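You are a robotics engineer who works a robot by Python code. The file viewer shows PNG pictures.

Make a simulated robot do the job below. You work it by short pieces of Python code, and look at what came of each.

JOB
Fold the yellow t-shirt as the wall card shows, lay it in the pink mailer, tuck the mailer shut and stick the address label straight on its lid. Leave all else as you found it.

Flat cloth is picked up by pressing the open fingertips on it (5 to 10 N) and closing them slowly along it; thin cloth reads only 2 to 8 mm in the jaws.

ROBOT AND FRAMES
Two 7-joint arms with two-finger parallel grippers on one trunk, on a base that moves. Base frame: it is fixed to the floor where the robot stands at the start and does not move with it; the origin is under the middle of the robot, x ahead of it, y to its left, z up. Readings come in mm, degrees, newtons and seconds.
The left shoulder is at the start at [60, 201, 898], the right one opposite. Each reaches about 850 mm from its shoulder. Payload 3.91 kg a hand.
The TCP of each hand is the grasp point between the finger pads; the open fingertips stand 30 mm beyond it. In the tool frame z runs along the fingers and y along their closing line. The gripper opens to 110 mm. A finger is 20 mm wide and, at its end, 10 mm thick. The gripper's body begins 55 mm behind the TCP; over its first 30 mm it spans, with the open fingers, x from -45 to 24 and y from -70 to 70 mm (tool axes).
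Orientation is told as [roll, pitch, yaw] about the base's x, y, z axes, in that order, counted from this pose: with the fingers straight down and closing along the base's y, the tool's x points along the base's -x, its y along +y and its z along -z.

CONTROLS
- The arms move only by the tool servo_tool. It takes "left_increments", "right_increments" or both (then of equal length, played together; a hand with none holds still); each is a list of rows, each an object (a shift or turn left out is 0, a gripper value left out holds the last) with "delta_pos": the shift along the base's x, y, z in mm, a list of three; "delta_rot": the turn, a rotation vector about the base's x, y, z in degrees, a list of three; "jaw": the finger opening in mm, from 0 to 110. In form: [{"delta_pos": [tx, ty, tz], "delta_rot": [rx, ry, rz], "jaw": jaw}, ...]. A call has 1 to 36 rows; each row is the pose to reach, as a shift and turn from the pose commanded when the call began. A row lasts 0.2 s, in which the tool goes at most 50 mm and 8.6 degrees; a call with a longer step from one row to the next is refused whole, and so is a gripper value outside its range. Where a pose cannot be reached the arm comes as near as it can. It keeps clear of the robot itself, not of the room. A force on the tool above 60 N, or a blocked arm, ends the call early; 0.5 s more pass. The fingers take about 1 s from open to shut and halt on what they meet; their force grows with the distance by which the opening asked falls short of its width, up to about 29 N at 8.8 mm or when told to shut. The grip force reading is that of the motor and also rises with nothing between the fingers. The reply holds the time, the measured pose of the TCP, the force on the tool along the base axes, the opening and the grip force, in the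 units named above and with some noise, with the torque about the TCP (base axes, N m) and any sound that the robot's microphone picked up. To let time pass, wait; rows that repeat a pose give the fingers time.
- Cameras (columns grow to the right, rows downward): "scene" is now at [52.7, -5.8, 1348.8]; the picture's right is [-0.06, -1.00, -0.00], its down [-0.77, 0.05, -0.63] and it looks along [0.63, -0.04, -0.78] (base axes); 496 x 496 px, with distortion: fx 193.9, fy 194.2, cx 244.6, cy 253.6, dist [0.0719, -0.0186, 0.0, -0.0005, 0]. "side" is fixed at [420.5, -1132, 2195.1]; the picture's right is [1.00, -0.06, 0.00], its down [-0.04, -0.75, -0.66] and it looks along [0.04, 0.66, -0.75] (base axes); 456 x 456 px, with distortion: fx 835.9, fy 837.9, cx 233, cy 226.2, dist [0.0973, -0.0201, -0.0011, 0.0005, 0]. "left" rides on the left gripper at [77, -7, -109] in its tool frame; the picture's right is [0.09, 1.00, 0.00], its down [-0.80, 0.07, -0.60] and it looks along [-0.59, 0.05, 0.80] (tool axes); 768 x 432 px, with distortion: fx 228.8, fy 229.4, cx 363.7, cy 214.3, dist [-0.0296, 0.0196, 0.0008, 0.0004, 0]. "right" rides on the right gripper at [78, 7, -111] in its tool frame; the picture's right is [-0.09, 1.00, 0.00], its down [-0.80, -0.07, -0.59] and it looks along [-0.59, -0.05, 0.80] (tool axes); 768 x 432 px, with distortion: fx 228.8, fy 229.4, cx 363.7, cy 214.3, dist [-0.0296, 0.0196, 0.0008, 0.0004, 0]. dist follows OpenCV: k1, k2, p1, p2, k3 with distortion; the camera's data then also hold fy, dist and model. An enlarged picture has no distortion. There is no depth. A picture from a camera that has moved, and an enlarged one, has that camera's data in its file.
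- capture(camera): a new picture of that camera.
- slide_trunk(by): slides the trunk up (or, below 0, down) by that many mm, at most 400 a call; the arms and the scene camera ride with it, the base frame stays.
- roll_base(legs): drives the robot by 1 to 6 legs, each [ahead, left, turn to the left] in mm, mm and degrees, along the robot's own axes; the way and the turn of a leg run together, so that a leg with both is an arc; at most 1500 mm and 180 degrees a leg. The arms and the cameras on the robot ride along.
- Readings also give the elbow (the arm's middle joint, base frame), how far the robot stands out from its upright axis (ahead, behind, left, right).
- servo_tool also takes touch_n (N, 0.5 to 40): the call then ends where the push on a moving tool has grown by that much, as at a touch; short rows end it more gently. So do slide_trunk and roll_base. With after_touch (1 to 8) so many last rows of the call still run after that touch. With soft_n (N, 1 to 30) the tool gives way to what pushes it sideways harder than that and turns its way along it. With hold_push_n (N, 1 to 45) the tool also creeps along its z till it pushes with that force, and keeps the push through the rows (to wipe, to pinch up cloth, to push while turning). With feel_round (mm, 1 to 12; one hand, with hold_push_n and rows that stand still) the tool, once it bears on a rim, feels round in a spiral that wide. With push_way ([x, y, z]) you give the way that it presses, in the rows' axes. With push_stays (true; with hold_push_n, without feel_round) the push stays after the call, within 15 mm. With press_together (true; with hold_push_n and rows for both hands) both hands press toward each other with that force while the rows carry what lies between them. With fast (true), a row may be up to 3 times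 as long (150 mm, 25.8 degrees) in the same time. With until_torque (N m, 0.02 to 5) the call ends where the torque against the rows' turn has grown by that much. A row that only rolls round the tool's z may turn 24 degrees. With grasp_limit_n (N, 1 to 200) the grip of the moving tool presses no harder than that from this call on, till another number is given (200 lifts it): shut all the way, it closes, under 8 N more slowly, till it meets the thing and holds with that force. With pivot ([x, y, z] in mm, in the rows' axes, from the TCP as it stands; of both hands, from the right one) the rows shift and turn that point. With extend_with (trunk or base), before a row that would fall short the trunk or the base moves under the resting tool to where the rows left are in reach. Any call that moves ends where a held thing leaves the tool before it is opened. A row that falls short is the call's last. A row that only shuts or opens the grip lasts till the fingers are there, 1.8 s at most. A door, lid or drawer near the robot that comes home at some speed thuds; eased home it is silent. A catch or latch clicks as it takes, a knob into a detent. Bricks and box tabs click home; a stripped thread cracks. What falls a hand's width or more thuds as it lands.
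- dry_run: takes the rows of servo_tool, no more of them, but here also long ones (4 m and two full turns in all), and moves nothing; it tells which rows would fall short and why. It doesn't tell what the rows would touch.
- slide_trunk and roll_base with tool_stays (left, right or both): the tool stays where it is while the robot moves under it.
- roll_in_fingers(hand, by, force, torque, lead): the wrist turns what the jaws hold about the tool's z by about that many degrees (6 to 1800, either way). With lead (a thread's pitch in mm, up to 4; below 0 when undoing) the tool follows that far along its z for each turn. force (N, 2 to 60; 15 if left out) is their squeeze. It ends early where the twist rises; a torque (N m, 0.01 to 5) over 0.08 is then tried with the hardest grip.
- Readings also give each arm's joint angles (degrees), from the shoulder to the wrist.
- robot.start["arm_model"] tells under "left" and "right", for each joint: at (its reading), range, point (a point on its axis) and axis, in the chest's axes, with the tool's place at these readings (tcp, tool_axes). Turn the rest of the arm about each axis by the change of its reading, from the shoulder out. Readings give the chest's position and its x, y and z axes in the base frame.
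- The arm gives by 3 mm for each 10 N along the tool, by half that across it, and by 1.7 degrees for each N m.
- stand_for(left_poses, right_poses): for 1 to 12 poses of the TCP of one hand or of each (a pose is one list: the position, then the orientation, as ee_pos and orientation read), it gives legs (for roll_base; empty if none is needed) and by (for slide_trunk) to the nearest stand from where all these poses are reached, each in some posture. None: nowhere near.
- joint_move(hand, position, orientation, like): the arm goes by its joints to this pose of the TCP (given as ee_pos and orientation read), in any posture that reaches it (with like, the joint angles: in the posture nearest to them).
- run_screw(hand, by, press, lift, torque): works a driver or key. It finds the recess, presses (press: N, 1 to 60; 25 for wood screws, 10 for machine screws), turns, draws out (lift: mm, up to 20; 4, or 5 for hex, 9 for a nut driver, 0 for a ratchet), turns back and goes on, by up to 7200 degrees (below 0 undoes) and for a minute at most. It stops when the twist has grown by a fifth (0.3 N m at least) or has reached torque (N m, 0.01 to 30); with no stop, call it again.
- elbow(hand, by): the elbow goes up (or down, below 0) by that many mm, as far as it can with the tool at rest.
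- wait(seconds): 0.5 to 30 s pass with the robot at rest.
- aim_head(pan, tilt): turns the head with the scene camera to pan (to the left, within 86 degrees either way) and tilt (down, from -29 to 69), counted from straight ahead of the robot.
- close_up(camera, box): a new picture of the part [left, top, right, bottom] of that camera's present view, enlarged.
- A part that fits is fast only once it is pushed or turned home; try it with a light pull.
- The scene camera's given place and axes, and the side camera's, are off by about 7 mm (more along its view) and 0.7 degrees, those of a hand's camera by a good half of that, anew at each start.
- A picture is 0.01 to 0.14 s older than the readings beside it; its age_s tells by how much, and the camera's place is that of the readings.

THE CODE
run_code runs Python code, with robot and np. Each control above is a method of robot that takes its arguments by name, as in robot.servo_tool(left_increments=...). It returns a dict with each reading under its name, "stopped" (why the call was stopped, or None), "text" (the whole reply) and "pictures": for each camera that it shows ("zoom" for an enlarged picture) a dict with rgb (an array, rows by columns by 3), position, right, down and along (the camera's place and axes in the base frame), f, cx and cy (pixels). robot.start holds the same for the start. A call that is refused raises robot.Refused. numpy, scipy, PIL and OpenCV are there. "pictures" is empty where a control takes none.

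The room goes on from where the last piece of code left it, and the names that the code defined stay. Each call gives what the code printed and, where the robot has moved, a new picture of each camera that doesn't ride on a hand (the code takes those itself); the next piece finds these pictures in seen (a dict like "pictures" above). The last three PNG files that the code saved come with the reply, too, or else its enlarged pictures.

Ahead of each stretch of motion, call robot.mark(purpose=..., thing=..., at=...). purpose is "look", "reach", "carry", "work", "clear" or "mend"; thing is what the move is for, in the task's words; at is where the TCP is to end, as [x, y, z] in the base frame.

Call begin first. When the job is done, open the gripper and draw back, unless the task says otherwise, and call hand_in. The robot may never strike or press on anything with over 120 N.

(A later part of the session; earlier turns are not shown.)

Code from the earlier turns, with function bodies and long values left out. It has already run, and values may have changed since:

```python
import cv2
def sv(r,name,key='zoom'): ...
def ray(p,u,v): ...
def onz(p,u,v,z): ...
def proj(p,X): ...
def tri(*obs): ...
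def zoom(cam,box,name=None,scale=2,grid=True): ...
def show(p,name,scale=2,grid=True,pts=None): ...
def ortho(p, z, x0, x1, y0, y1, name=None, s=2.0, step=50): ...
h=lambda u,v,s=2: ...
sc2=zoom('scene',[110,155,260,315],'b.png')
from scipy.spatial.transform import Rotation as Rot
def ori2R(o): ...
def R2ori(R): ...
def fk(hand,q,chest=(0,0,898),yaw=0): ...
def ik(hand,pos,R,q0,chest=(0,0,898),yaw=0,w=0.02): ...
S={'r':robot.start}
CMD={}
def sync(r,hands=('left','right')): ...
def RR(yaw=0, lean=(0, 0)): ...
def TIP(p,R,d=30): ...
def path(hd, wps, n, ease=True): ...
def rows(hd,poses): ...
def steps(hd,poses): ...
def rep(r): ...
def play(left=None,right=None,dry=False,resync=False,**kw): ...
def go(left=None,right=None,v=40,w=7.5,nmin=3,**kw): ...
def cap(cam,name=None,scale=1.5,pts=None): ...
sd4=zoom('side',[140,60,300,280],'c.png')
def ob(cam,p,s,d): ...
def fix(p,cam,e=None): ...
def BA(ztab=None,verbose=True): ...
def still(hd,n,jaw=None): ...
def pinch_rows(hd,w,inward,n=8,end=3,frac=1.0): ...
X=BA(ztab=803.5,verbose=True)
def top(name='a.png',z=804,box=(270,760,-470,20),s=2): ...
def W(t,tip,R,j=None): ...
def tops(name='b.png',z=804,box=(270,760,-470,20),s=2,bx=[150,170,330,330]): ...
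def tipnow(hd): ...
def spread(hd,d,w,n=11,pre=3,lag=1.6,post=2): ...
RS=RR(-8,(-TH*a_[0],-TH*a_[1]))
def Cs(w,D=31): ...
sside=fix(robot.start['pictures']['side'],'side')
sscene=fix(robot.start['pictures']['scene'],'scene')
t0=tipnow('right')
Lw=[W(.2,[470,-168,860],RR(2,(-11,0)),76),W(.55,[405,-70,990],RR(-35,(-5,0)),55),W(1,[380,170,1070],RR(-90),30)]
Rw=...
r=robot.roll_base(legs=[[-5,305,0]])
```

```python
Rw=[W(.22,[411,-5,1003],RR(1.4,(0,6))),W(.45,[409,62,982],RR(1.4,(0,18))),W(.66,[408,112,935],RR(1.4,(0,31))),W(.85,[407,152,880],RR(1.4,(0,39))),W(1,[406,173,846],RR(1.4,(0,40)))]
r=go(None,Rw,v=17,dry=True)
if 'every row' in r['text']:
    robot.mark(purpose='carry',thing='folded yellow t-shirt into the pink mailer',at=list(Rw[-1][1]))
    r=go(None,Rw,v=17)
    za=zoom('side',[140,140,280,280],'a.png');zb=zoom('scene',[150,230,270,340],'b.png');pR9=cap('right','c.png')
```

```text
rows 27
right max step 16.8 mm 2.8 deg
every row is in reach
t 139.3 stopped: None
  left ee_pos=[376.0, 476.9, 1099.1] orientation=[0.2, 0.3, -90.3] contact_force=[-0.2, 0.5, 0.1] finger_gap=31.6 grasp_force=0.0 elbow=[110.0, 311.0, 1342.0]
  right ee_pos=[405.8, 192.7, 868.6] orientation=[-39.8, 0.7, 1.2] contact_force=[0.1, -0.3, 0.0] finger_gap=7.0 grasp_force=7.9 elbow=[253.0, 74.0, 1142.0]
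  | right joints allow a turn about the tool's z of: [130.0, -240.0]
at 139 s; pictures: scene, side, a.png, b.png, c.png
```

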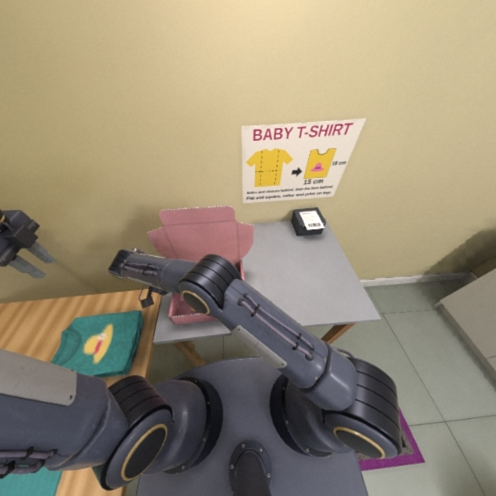

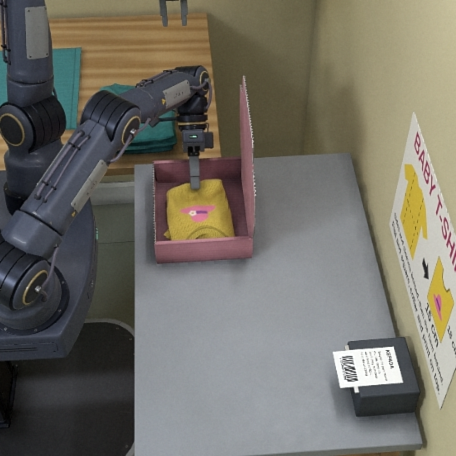

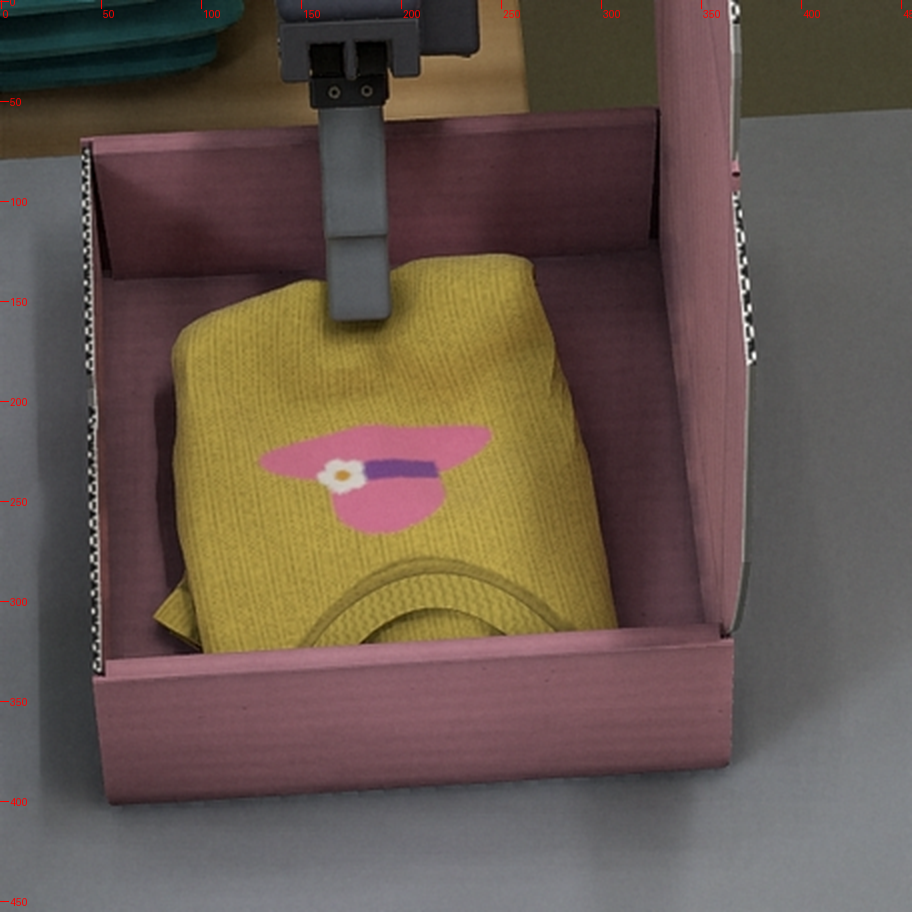

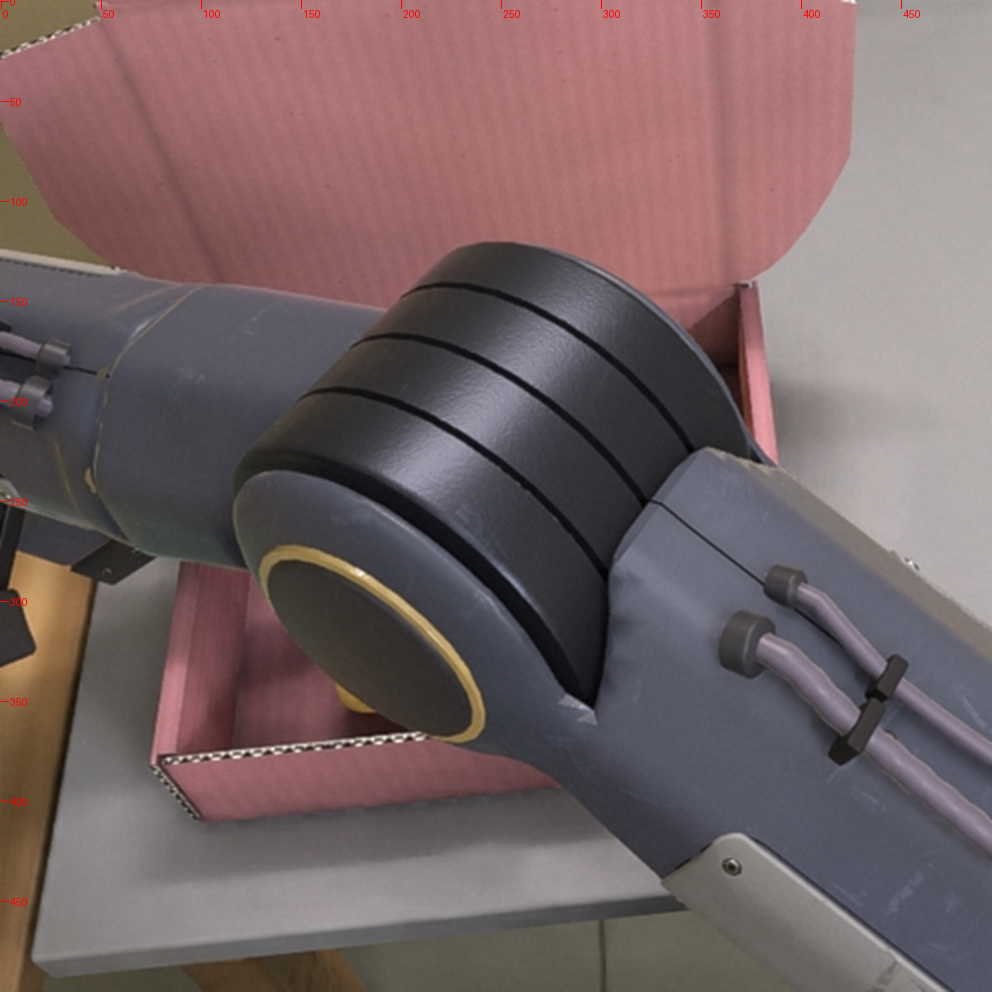

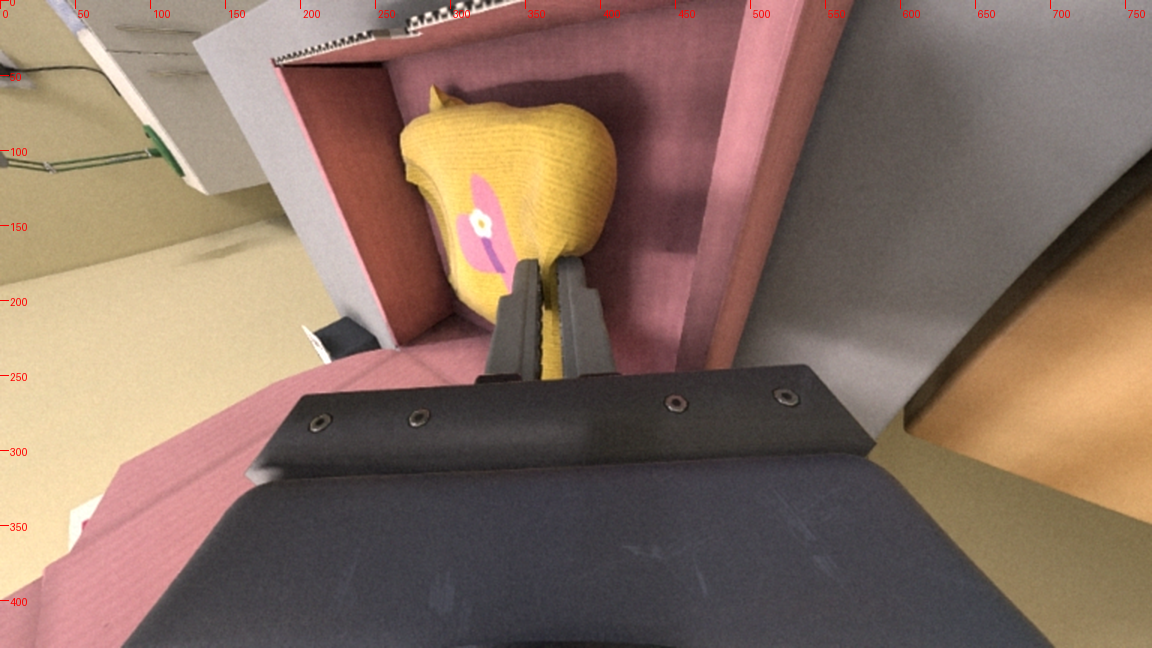

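```python
zb=zoom('right',[240,40,430,230],'b.png',1.8);pL9=cap('left','a.png')
fb=fix(zb,'right');ortho(fix(pR9,'right'),812,300,540,-20,260,'c.png',s=3,step=20)
```

```text
at 139 s; pictures: b.png, a.png, c.png
```

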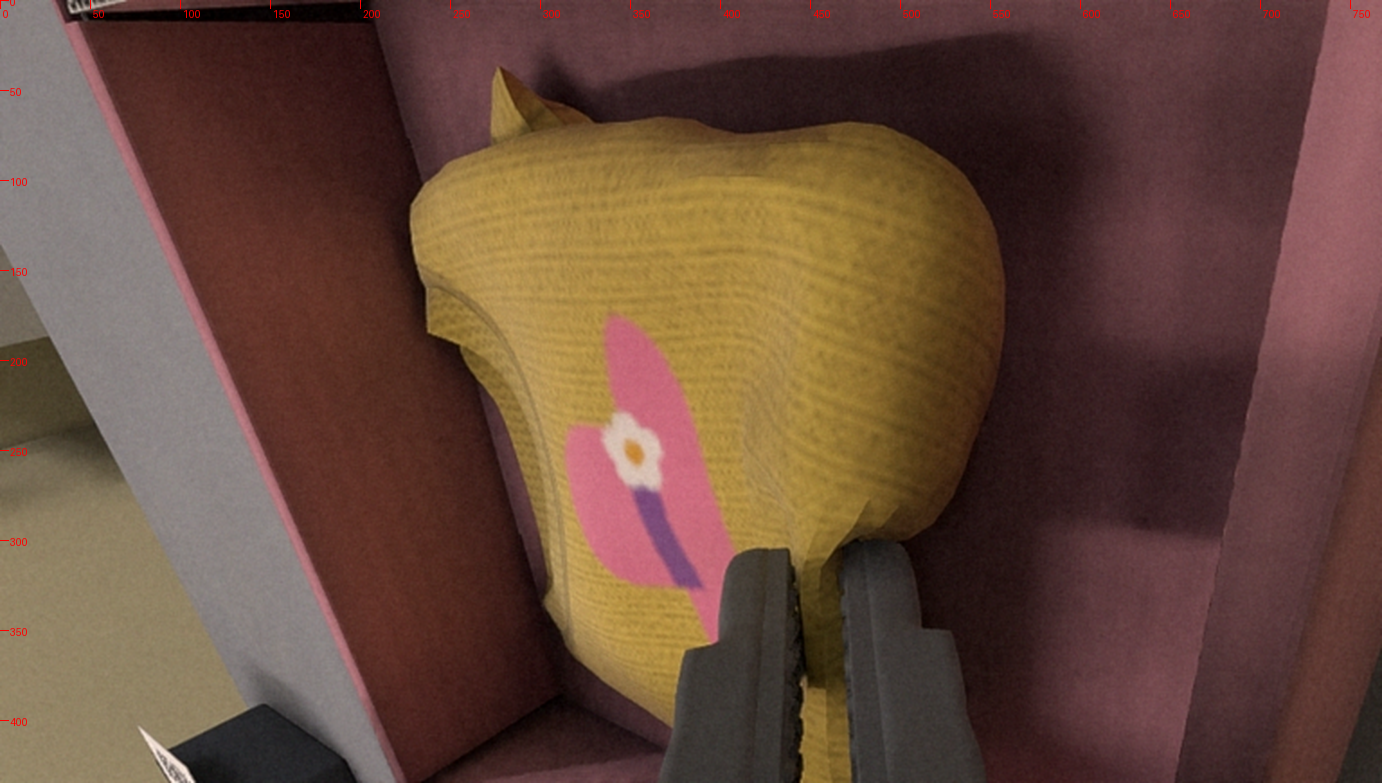

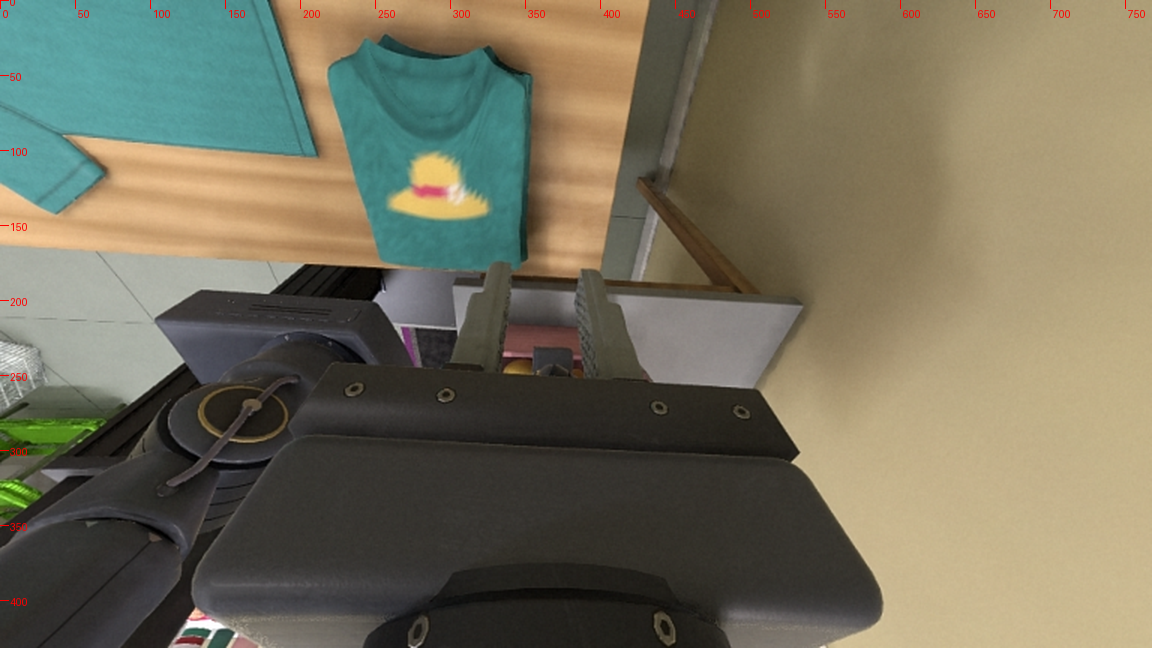

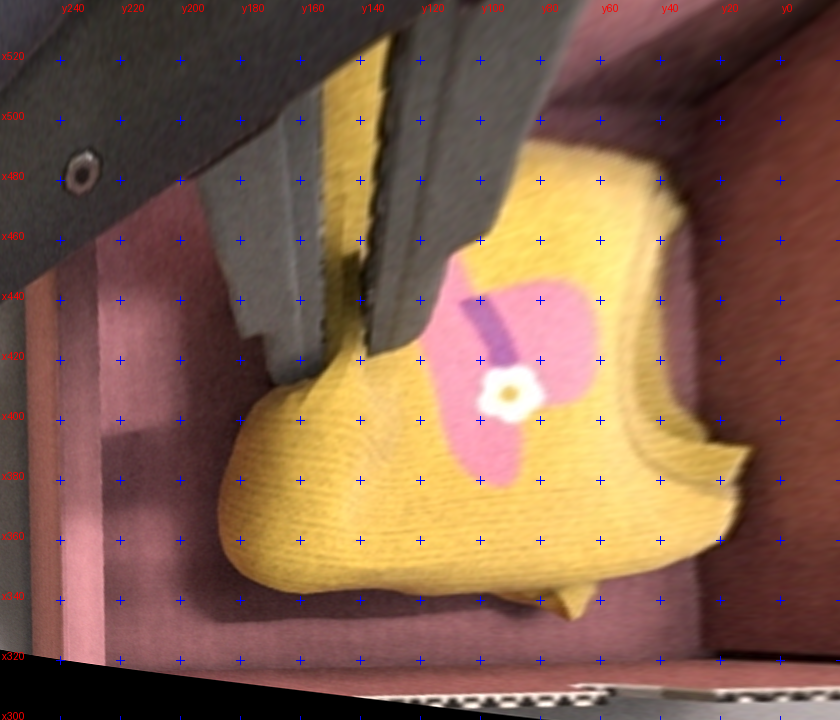

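```python
r=go(None,[W(1,[408,191,829],RR(1.4,(0,25)))],nmin=6)
robot.mark(purpose='clear',thing='folded yellow t-shirt in the pink mailer',at=[408,185,925])
r=go(None,[W(.25,[408,190,830],RR(1.4,(0,24)),21),W(.38,[408,192,833],RR(1.4,(0,22)),21),W(.7,[408,203,862],RR(1.4,(0,16)),21),W(1,[408,180,895],RR(1.4,(0,4)),21)],nmin=12)
za=zoom('side',[140,140,280,280],'a.png');zb=zoom('right',[190,40,470,260],'b.png',1.5);pR9=cap('right');ortho(fix(pR9,'right'),822,300,540,-20,260,'c.png',s=3,step=20)
```

```text
t 141.7 stopped: None
  left ee_pos=[376.0, 476.9, 1099.1] orientation=[0.2, 0.3, -90.3] contact_force=[0.3, 0.4, 0.2] finger_gap=31.6 grasp_force=0.1 elbow=[110.0, 311.0, 1342.0]
  right ee_pos=[407.6, 204.2, 857.7] orientation=[-25.1, 0.5, 1.4] contact_force=[0.0, -0.6, 0.1] finger_gap=7.0 grasp_force=8.0 elbow=[262.0, 46.0, 1177.0]
  | right joints allow a turn about the tool's z of: [140.0, -250.0]
t 144.5 stopped: None
  left ee_pos=[375.8, 477.0, 1099.1] orientation=[0.2, 0.3, -90.3] contact_force=[-0.1, 0.4, 0.1] finger_gap=31.6 grasp_force=0.2 elbow=[110.0, 311.0, 1342.0]
  right ee_pos=[407.3, 182.8, 927.0] orientation=[-4.0, 0.0, 1.4] contact_force=[0.5, -0.7, -0.1] finger_gap=20.7 grasp_force=0.1 elbow=[259.0, -47.0, 1263.0]
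  | right joints allow a turn about the tool's z of: [160.0, -250.0]
at 144 s; pictures: scene, side, a.png, b.png, c.png
```

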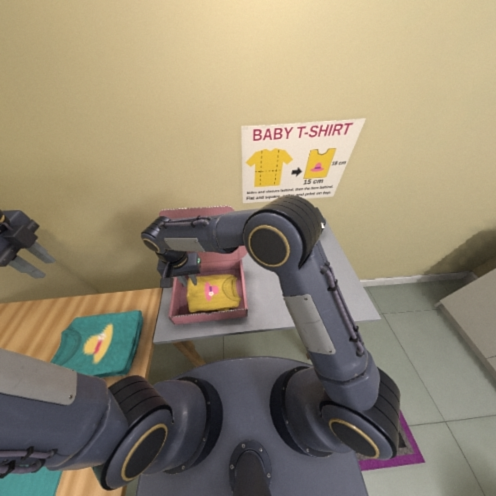

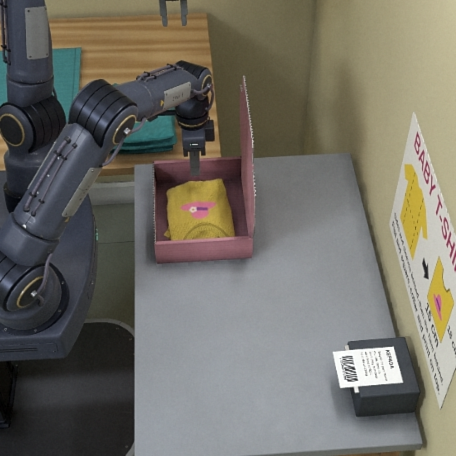

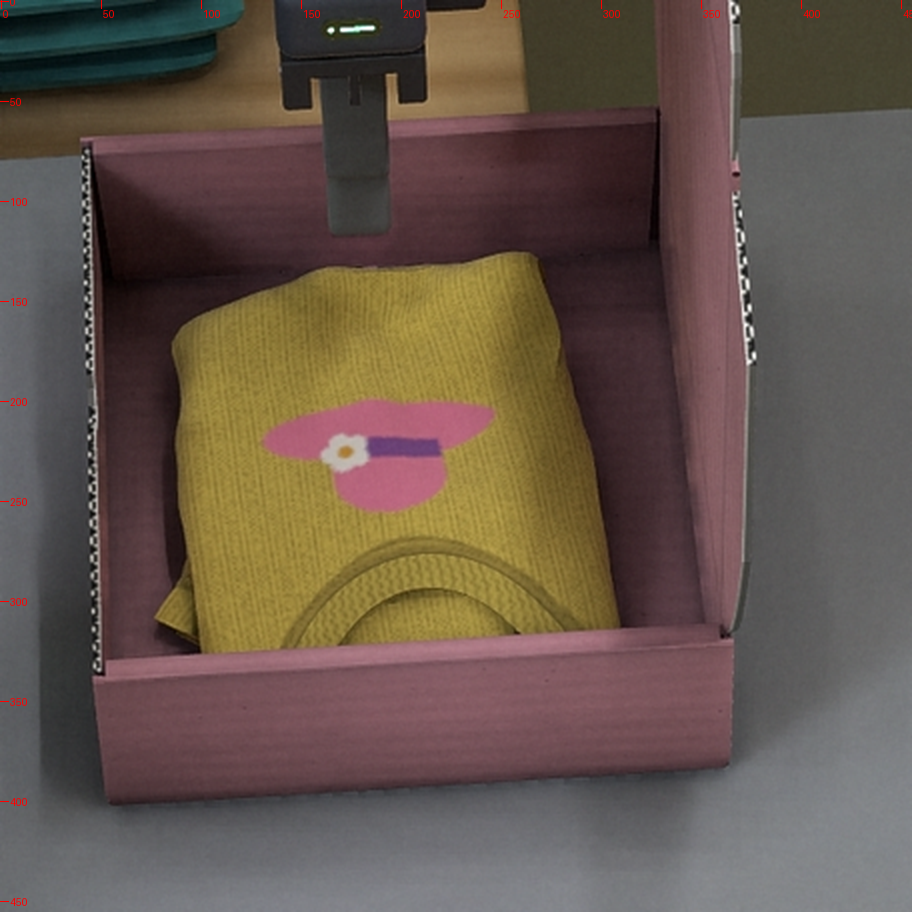

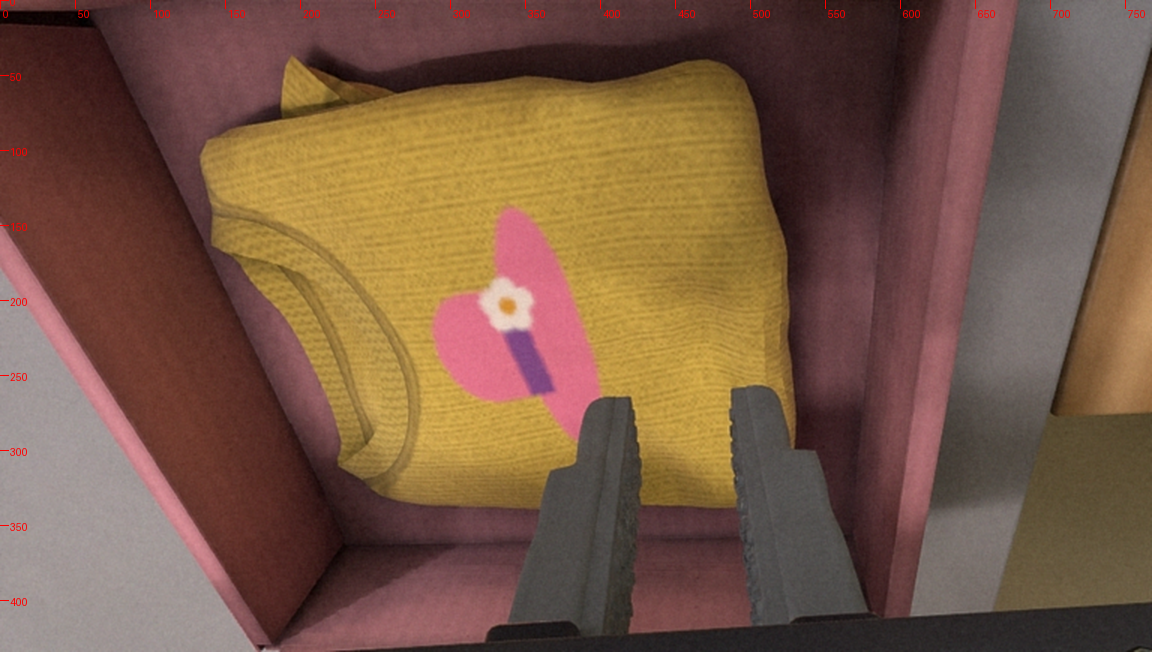

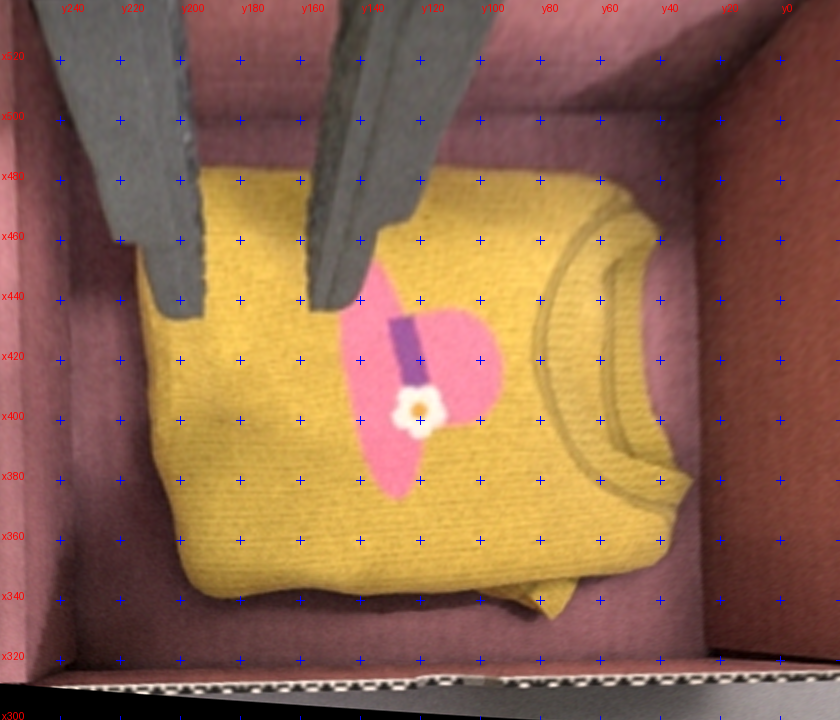

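```python
zs=zoom('scene',[165,255,255,330],'a.png');fa,fb,fs=fix(za,'side'),fix(zb,'right'),fix(zs,'scene')
for n,a,b in[('flower',(345,452),(507,305)),('hat near tip',(263,441),(510,208)),('band end',(440,447),(543,393)),('peep',(155,617),(293,57)),('fold near',(175,335),(735,68))]:
    print(n,tri((fa,*h(*a)),(fb,*h(*b,1.5))))
```

```text
flower (array([399.1, 123.2, 830.5]), [0.7, 0.7])
hat near tip (array([371.4, 130.1, 830.3]), [0.7, 0.7])
band end (array([431.4, 127.6, 826.2]), [0.6, 0.6])
peep (array([333.3,  69.9, 810.7]), [0.8, 0.8])
fold near (array([341.8, 194.1, 817.8]), [1.5, 1.5])
at 144 s; pictures: a.png
```

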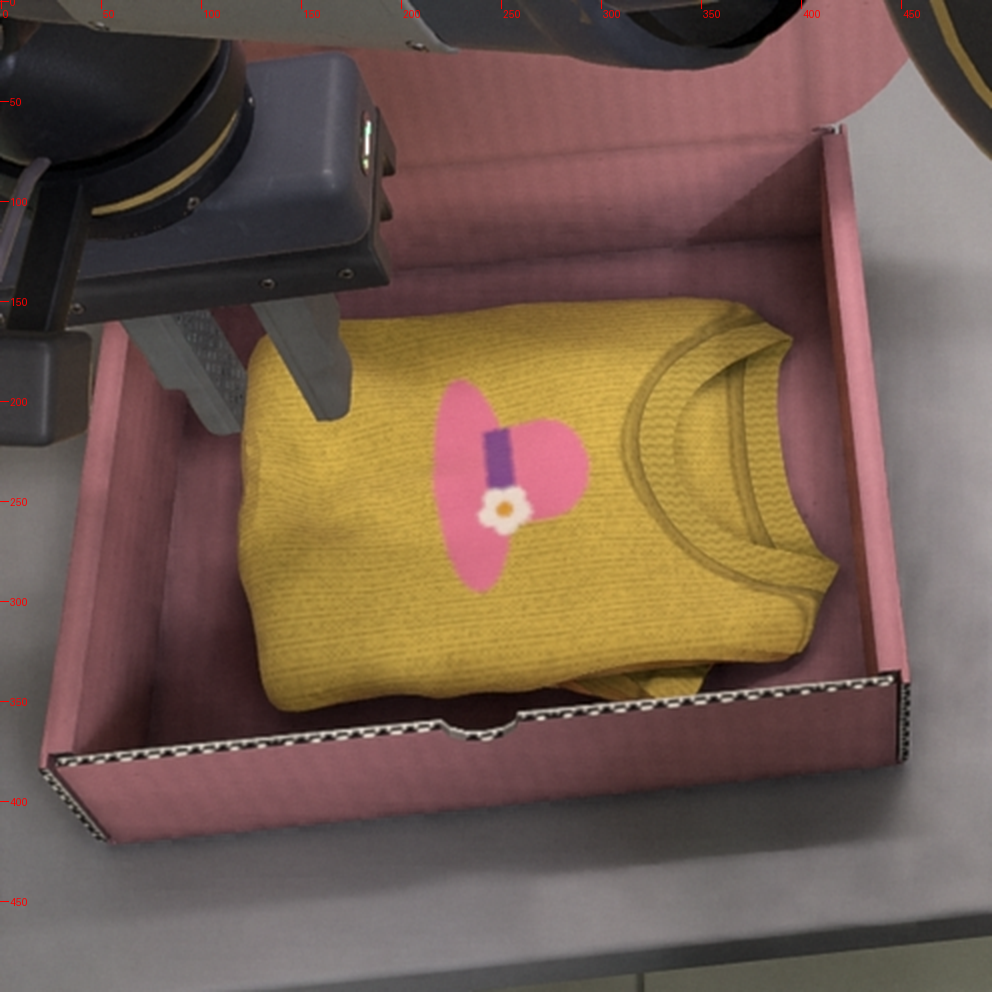

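```python
for n,s_,b in[('flower',(505,509),(507,305)),('collar near tip',(838,567),(212,245)),('collar far tip',(792,340),(338,466)),('hat near',(480,592),(510,208)),('hat top',(590,465),(433,328)),('neck inner near',(785,548),(280,266)),('neck inner far',(742,362),(373,436)),('collar bottom',(627,450),(413,380)),('peep',(703,692),(293,57))]:
    print(n,tri((fs,*h(*s_)),(fb,*h(*b,1.5))))
zc=zoom('right',[240,40,330,110],'a.png',1.5);zd=zoom('scene',[205,300,245,325],'b.png');ze=zoom('side',[158,215,198,250],'c.png')
```

```text
flower (array([400.7, 122.3, 827.3]), [0.2, 0.2])
collar near tip (array([384. ,  14.7, 802.7]), [0.8, 0.8])
collar far tip (array([474. ,  25.6, 802.4]), [1.2, 1.2])
hat near (array([372.5, 129.3, 826.8]), [0.4, 0.4])
hat top (array([410.3,  95.2, 828.5]), [3.1, 3.1])
neck inner near (array([394. ,  32.2, 797.7]), [0.1, 0.1])
neck inner far (array([464.1,  43.9, 800.6]), [1.6, 1.6])
collar bottom (array([424.4,  82.6, 823.3]), [2.7, 2.7])
peep (array([338.1,  63.2, 804.7]), [4.9, 4.9])
at 144 s; pictures: a.png, b.png, c.png
```

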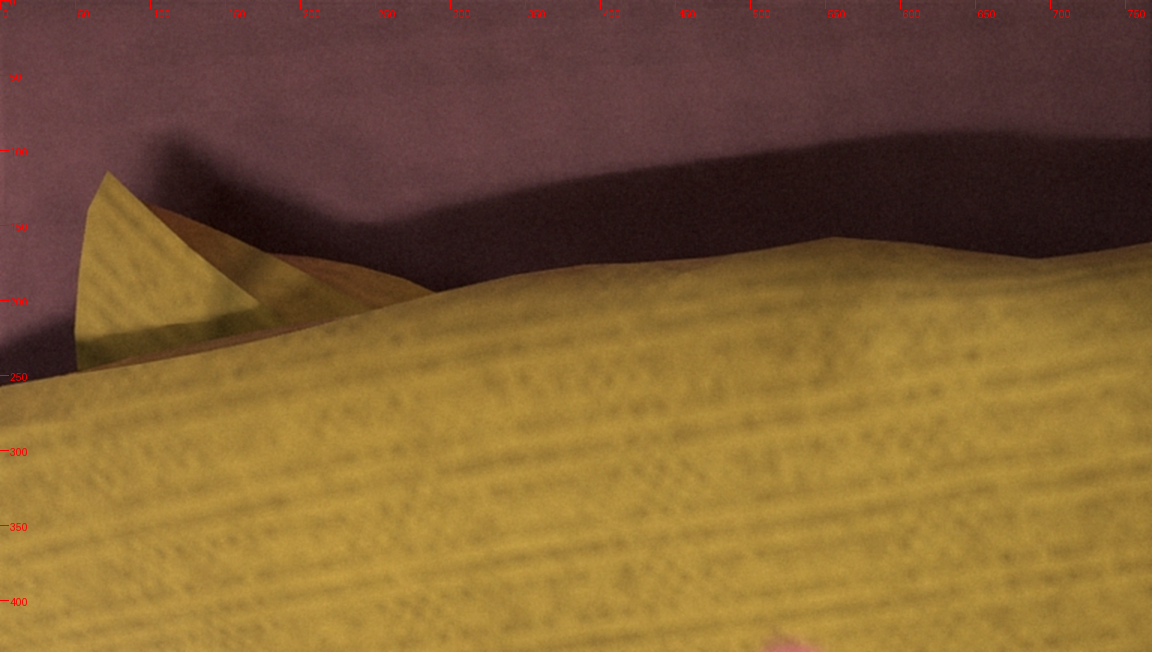

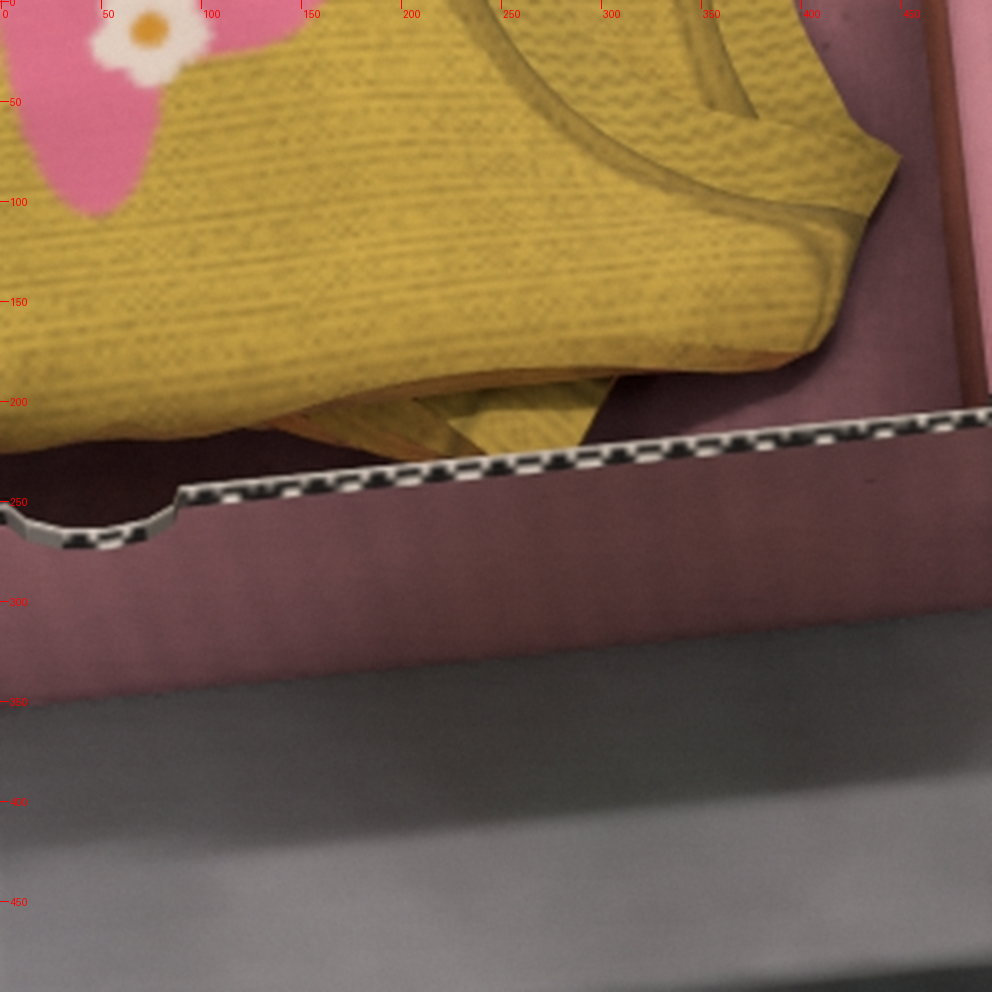

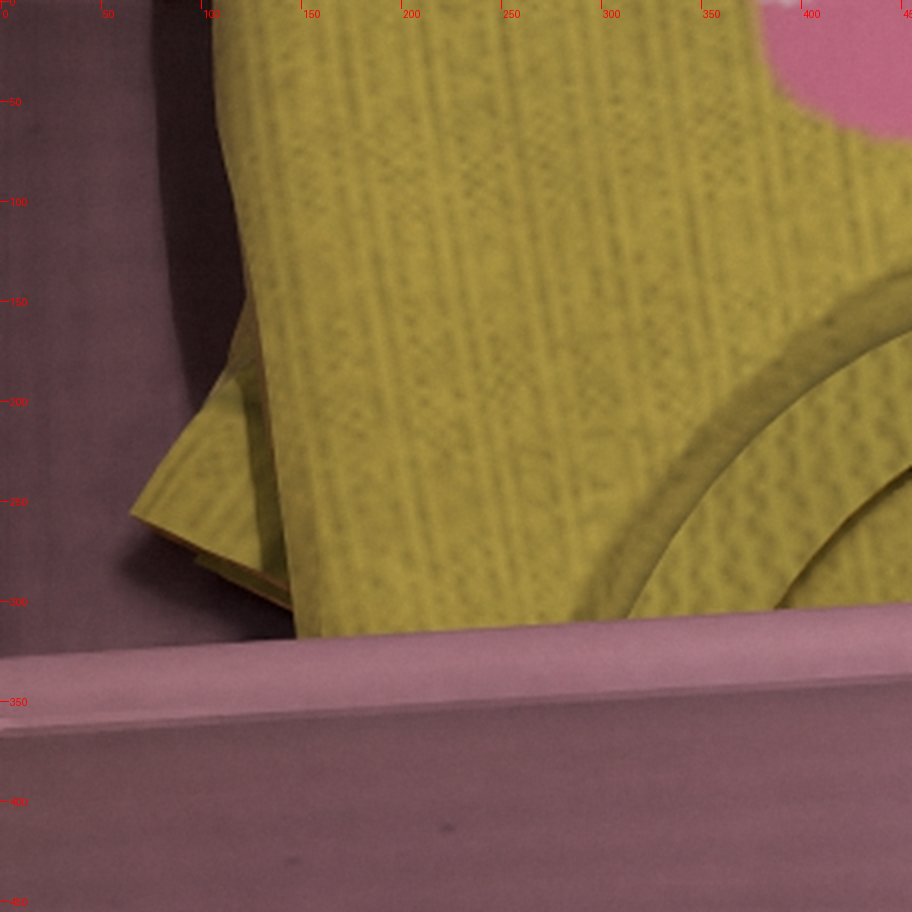

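```python
sdn=zoom('side',[140,60,300,280])
a0=np.asarray(sd4['rgb']).astype(np.float32).mean(2);a1=np.asarray(sdn['rgb']).astype(np.float32).mean(2)
for n,(u,v) in {'BRbot':(294,409),'BLtop':(271,200),'lidtop':(277,40),'flapR':(301,279),'FLtop':(88,211)}.items():
    t=a0[v-12:v+13,u-12:u+13];m=cv2.matchTemplate(a1[v-20:v+21,u-20:u+21],t,cv2.TM_CCOEFF_NORMED);i=np.unravel_index(m.argmax(),m.shape);print(n,i[1]-8,i[0]-8,round(float(m.max()),2))
BOX={'O':np.array([516.3,126.2,864.5]),'yaw':1.45}
def Bm(): return Rot.from_euler('z',BOX['yaw'],degrees=True).as_matrix()
def bw(p): return BOX['O']+Bm()@np.array(p,float)
def wb(p): return Bm().T@(np.array(p,float)-BOX['O'])
for n in ['BL_top','BR_top','FL_top','FR_top','FR_bot','in_BL','lidL','lidR','flapL_tip','flapR_tip','flapR_top']: print(n,wb(X[n]))
def lidM(al):  # lid axes in box frame: columns n (outside normal), y, s (along the lid from its hinge)
    a=np.radians(al);s=np.array([-np.cos(a),0,np.sin(a)]);n=np.array([np.sin(a),0,np.cos(a)]);return np.stack([n,[0,1,0],s],1)
def flap_pose(side,phi,al=90,d=30,s=140,lam=35,back=0,YC=112.3):
    # side +1 left, -1 right ; returns fingertip place and tool axes
    M=lidM(al);n,y,sv=M.T;ph=np.radians(phi);l=np.radians(lam)
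    out=side*y*np.cos(ph)-n*np.sin(ph)
    z=-(out*np.sin(l)+sv*np.cos(l));x=out*np.cos(l)-sv*np.sin(l);R=np.stack([x,np.cross(z,x),z],1)
    tip=side*YC*y+sv*s+out*d-z*back
    return bw(tip),Bm()@R
t,R=flap_pose(-1,0,back=70);print(t,R2ori(R))
Rw=[W(.3,[400,130,975],RR(20,(-2,-6)),22),W(.68,[440,-25,1060],RR(66,(-2,-25)),26),W(1,t,R,28)]
r=go(None,Rw,v=30,dry=True)
```

```text
BRbot 2 0 0.93
BLtop 0 0 0.87
lidtop 0 0 0.97
flapR 0 0 0.91
FLtop 0 0 0.95
BL_top [  0.6 123.3   0.5]
BR_top [  -0.6 -123.3    2.1]
FL_top [-202.7  124.1    0.6]
FR_top [-201.  -122.6   -0.3]
FR_bot [-202.  -123.1  -62.8]
in_BL [ -2.3 115.  -60.2]
lidL [  0.3 112.  198.9]
lidR [   2.1 -112.7  197.9]
flapL_tip [  2.1 165.5 173. ]
flapR_tip [   1.5 -165.6  172. ]
flapR_top [   2.2 -113.8  190.8]
[ 520.9  -56.2 1061.8] [ -0.  -35.   91.5]
rows 26
right max step 29.1 mm 6.1 deg
every row is in reach
at 144 s; pictures: scene, side, 236_zoom.png
```

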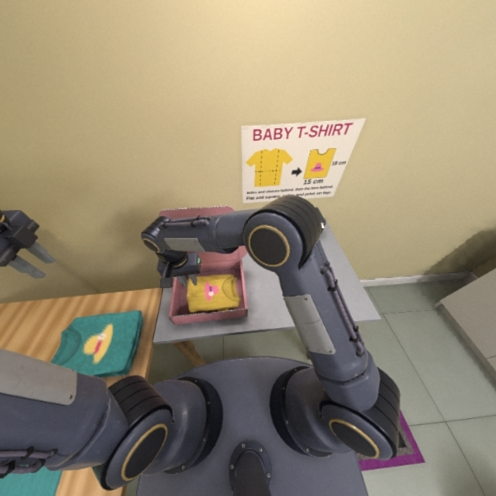

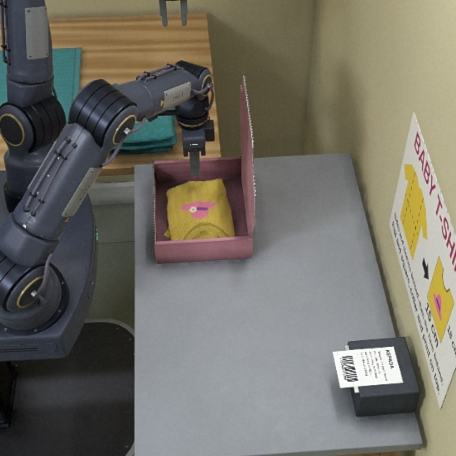

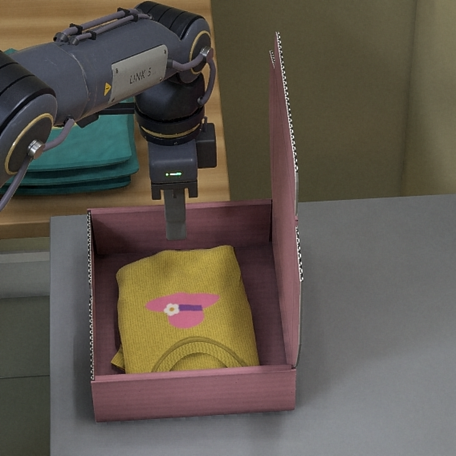

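```python
sync(S['r'])
robot.mark(purpose='reach',thing='right side flap of the pink mailer',at=list(TIP(*flap_pose(-1,0))))
r=go(None,Rw,v=30)
pts=[bw([1.5,-165.6,172]),bw([1.5,-113,190.8]),bw([1.5,-112.7,198])]
pR10=cap('right');zb=zoom('right',[260,100,480,260]);show(fix(zb,'right'),'b.png',1.5,pts=pts);za=zoom('side',[200,100,310,260]);show(fix(za,'side'),'a.png',2,pts=pts)
```

```text
t 150.3 stopped: None
  left ee_pos=[375.8, 476.2, 1099.5] orientation=[0.2, 0.3, -90.3] contact_force=[0.0, 0.4, -0.1] finger_gap=31.6 grasp_force=0.0 elbow=[110.0, 311.0, 1342.0]
  right ee_pos=[521.6, -73.7, 1086.1] orientation=[0.3, -34.9, 91.3] contact_force=[0.8, 0.7, 0.6] finger_gap=26.9 grasp_force=0.1 elbow=[234.0, -305.0, 1284.0]
  | right joints allow a turn about the tool's z of: [270.0, -130.0]
at 150 s; pictures: scene, side, b.png, a.png
```

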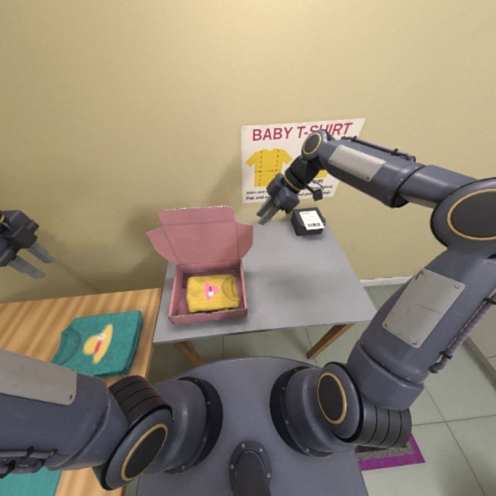

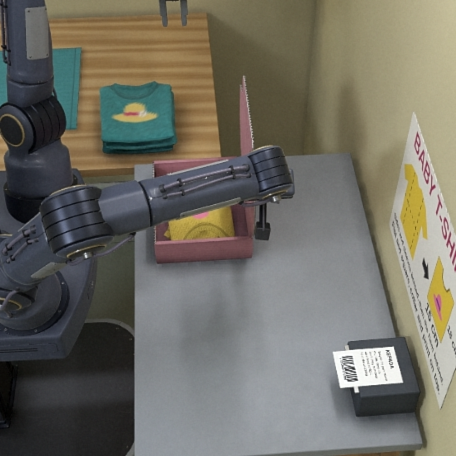

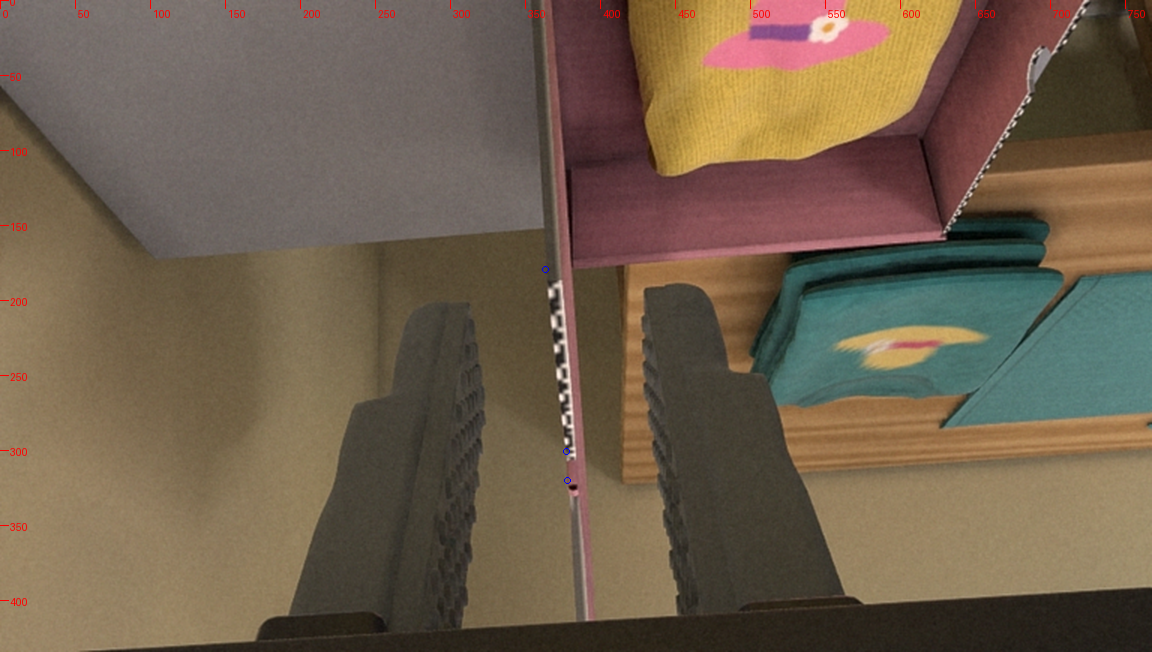

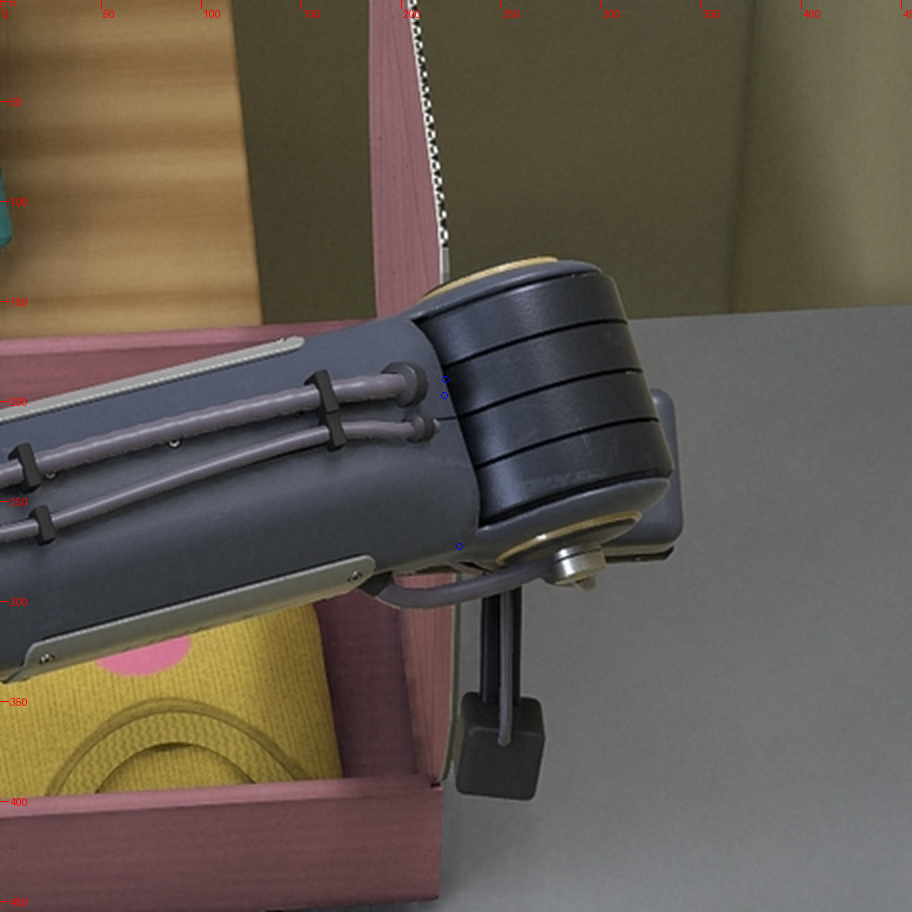

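```python
def tq(r,hd): print('   torque',r[hd+'_ft_torque'])
r=go(None,[W(.7,*flap_pose(-1,0,back=8),14),W(1,*flap_pose(-1,0),4.5)],nmin=7);tq(r,'right')
ph=[0.6*s+0.4*(.5-.5*np.cos(np.pi*s)) for s in np.arange(1,25)/24]
ps=[(TIP(*flap_pose(-1,128*s)),flap_pose(-1,128*s)[1],None) for s in ph]
r=play(None,ps,dry=True)
if 'every row' in r['text']:
    robot.mark(purpose='work',thing='fold in the right side flap of the pink mailer',at=list(ps[-1][0]))
    r=play(None,ps);tq(r,'right')
    pR10=cap('right','c.png');zs=zoom('scene',[140,190,280,330],'a.png');za=zoom('side',[140,60,300,280],'b.png')
```

```text
t 152.6 stopped: None
  left ee_pos=[375.9, 476.3, 1099.4] orientation=[0.2, 0.3, -90.3] contact_force=[0.0, 0.4, 0.2] finger_gap=31.6 grasp_force=0.0 elbow=[110.0, 311.0, 1342.0]
  right ee_pos=[520.7, -33.5, 1028.6] orientation=[0.4, -35.1, 91.4] contact_force=[0.8, 0.8, 0.8] finger_gap=5.1 grasp_force=0.1 elbow=[257.0, -296.0, 1272.0]
  | right joints allow a turn about the tool's z of: [280.0, -130.0]
   torque [-0.15, 0.09, 0.06]
right max step 5.4 mm 6.5 deg
every row is in reach
t 157.8 stopped: None
  left ee_pos=[375.9, 476.9, 1099.1] orientation=[0.2, 0.3, -90.3] contact_force=[-0.1, 0.3, 0.4] finger_gap=31.6 grasp_force=0.1 elbow=[110.0, 310.0, 1342.0]
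  right ee_pos=[481.3, 42.9, 1028.5] orientation=[-0.1, -34.9, -36.3] contact_force=[-0.4, 0.8, -0.1] finger_gap=6.6 grasp_force=5.9 elbow=[167.0, -74.0, 1323.0]
  | right joints allow a turn about the tool's z of: [130.0, -280.0]
   torque [-0.01, -0.02, 0.14]
at 158 s; pictures: scene, side, c.png, a.png, b.png
```

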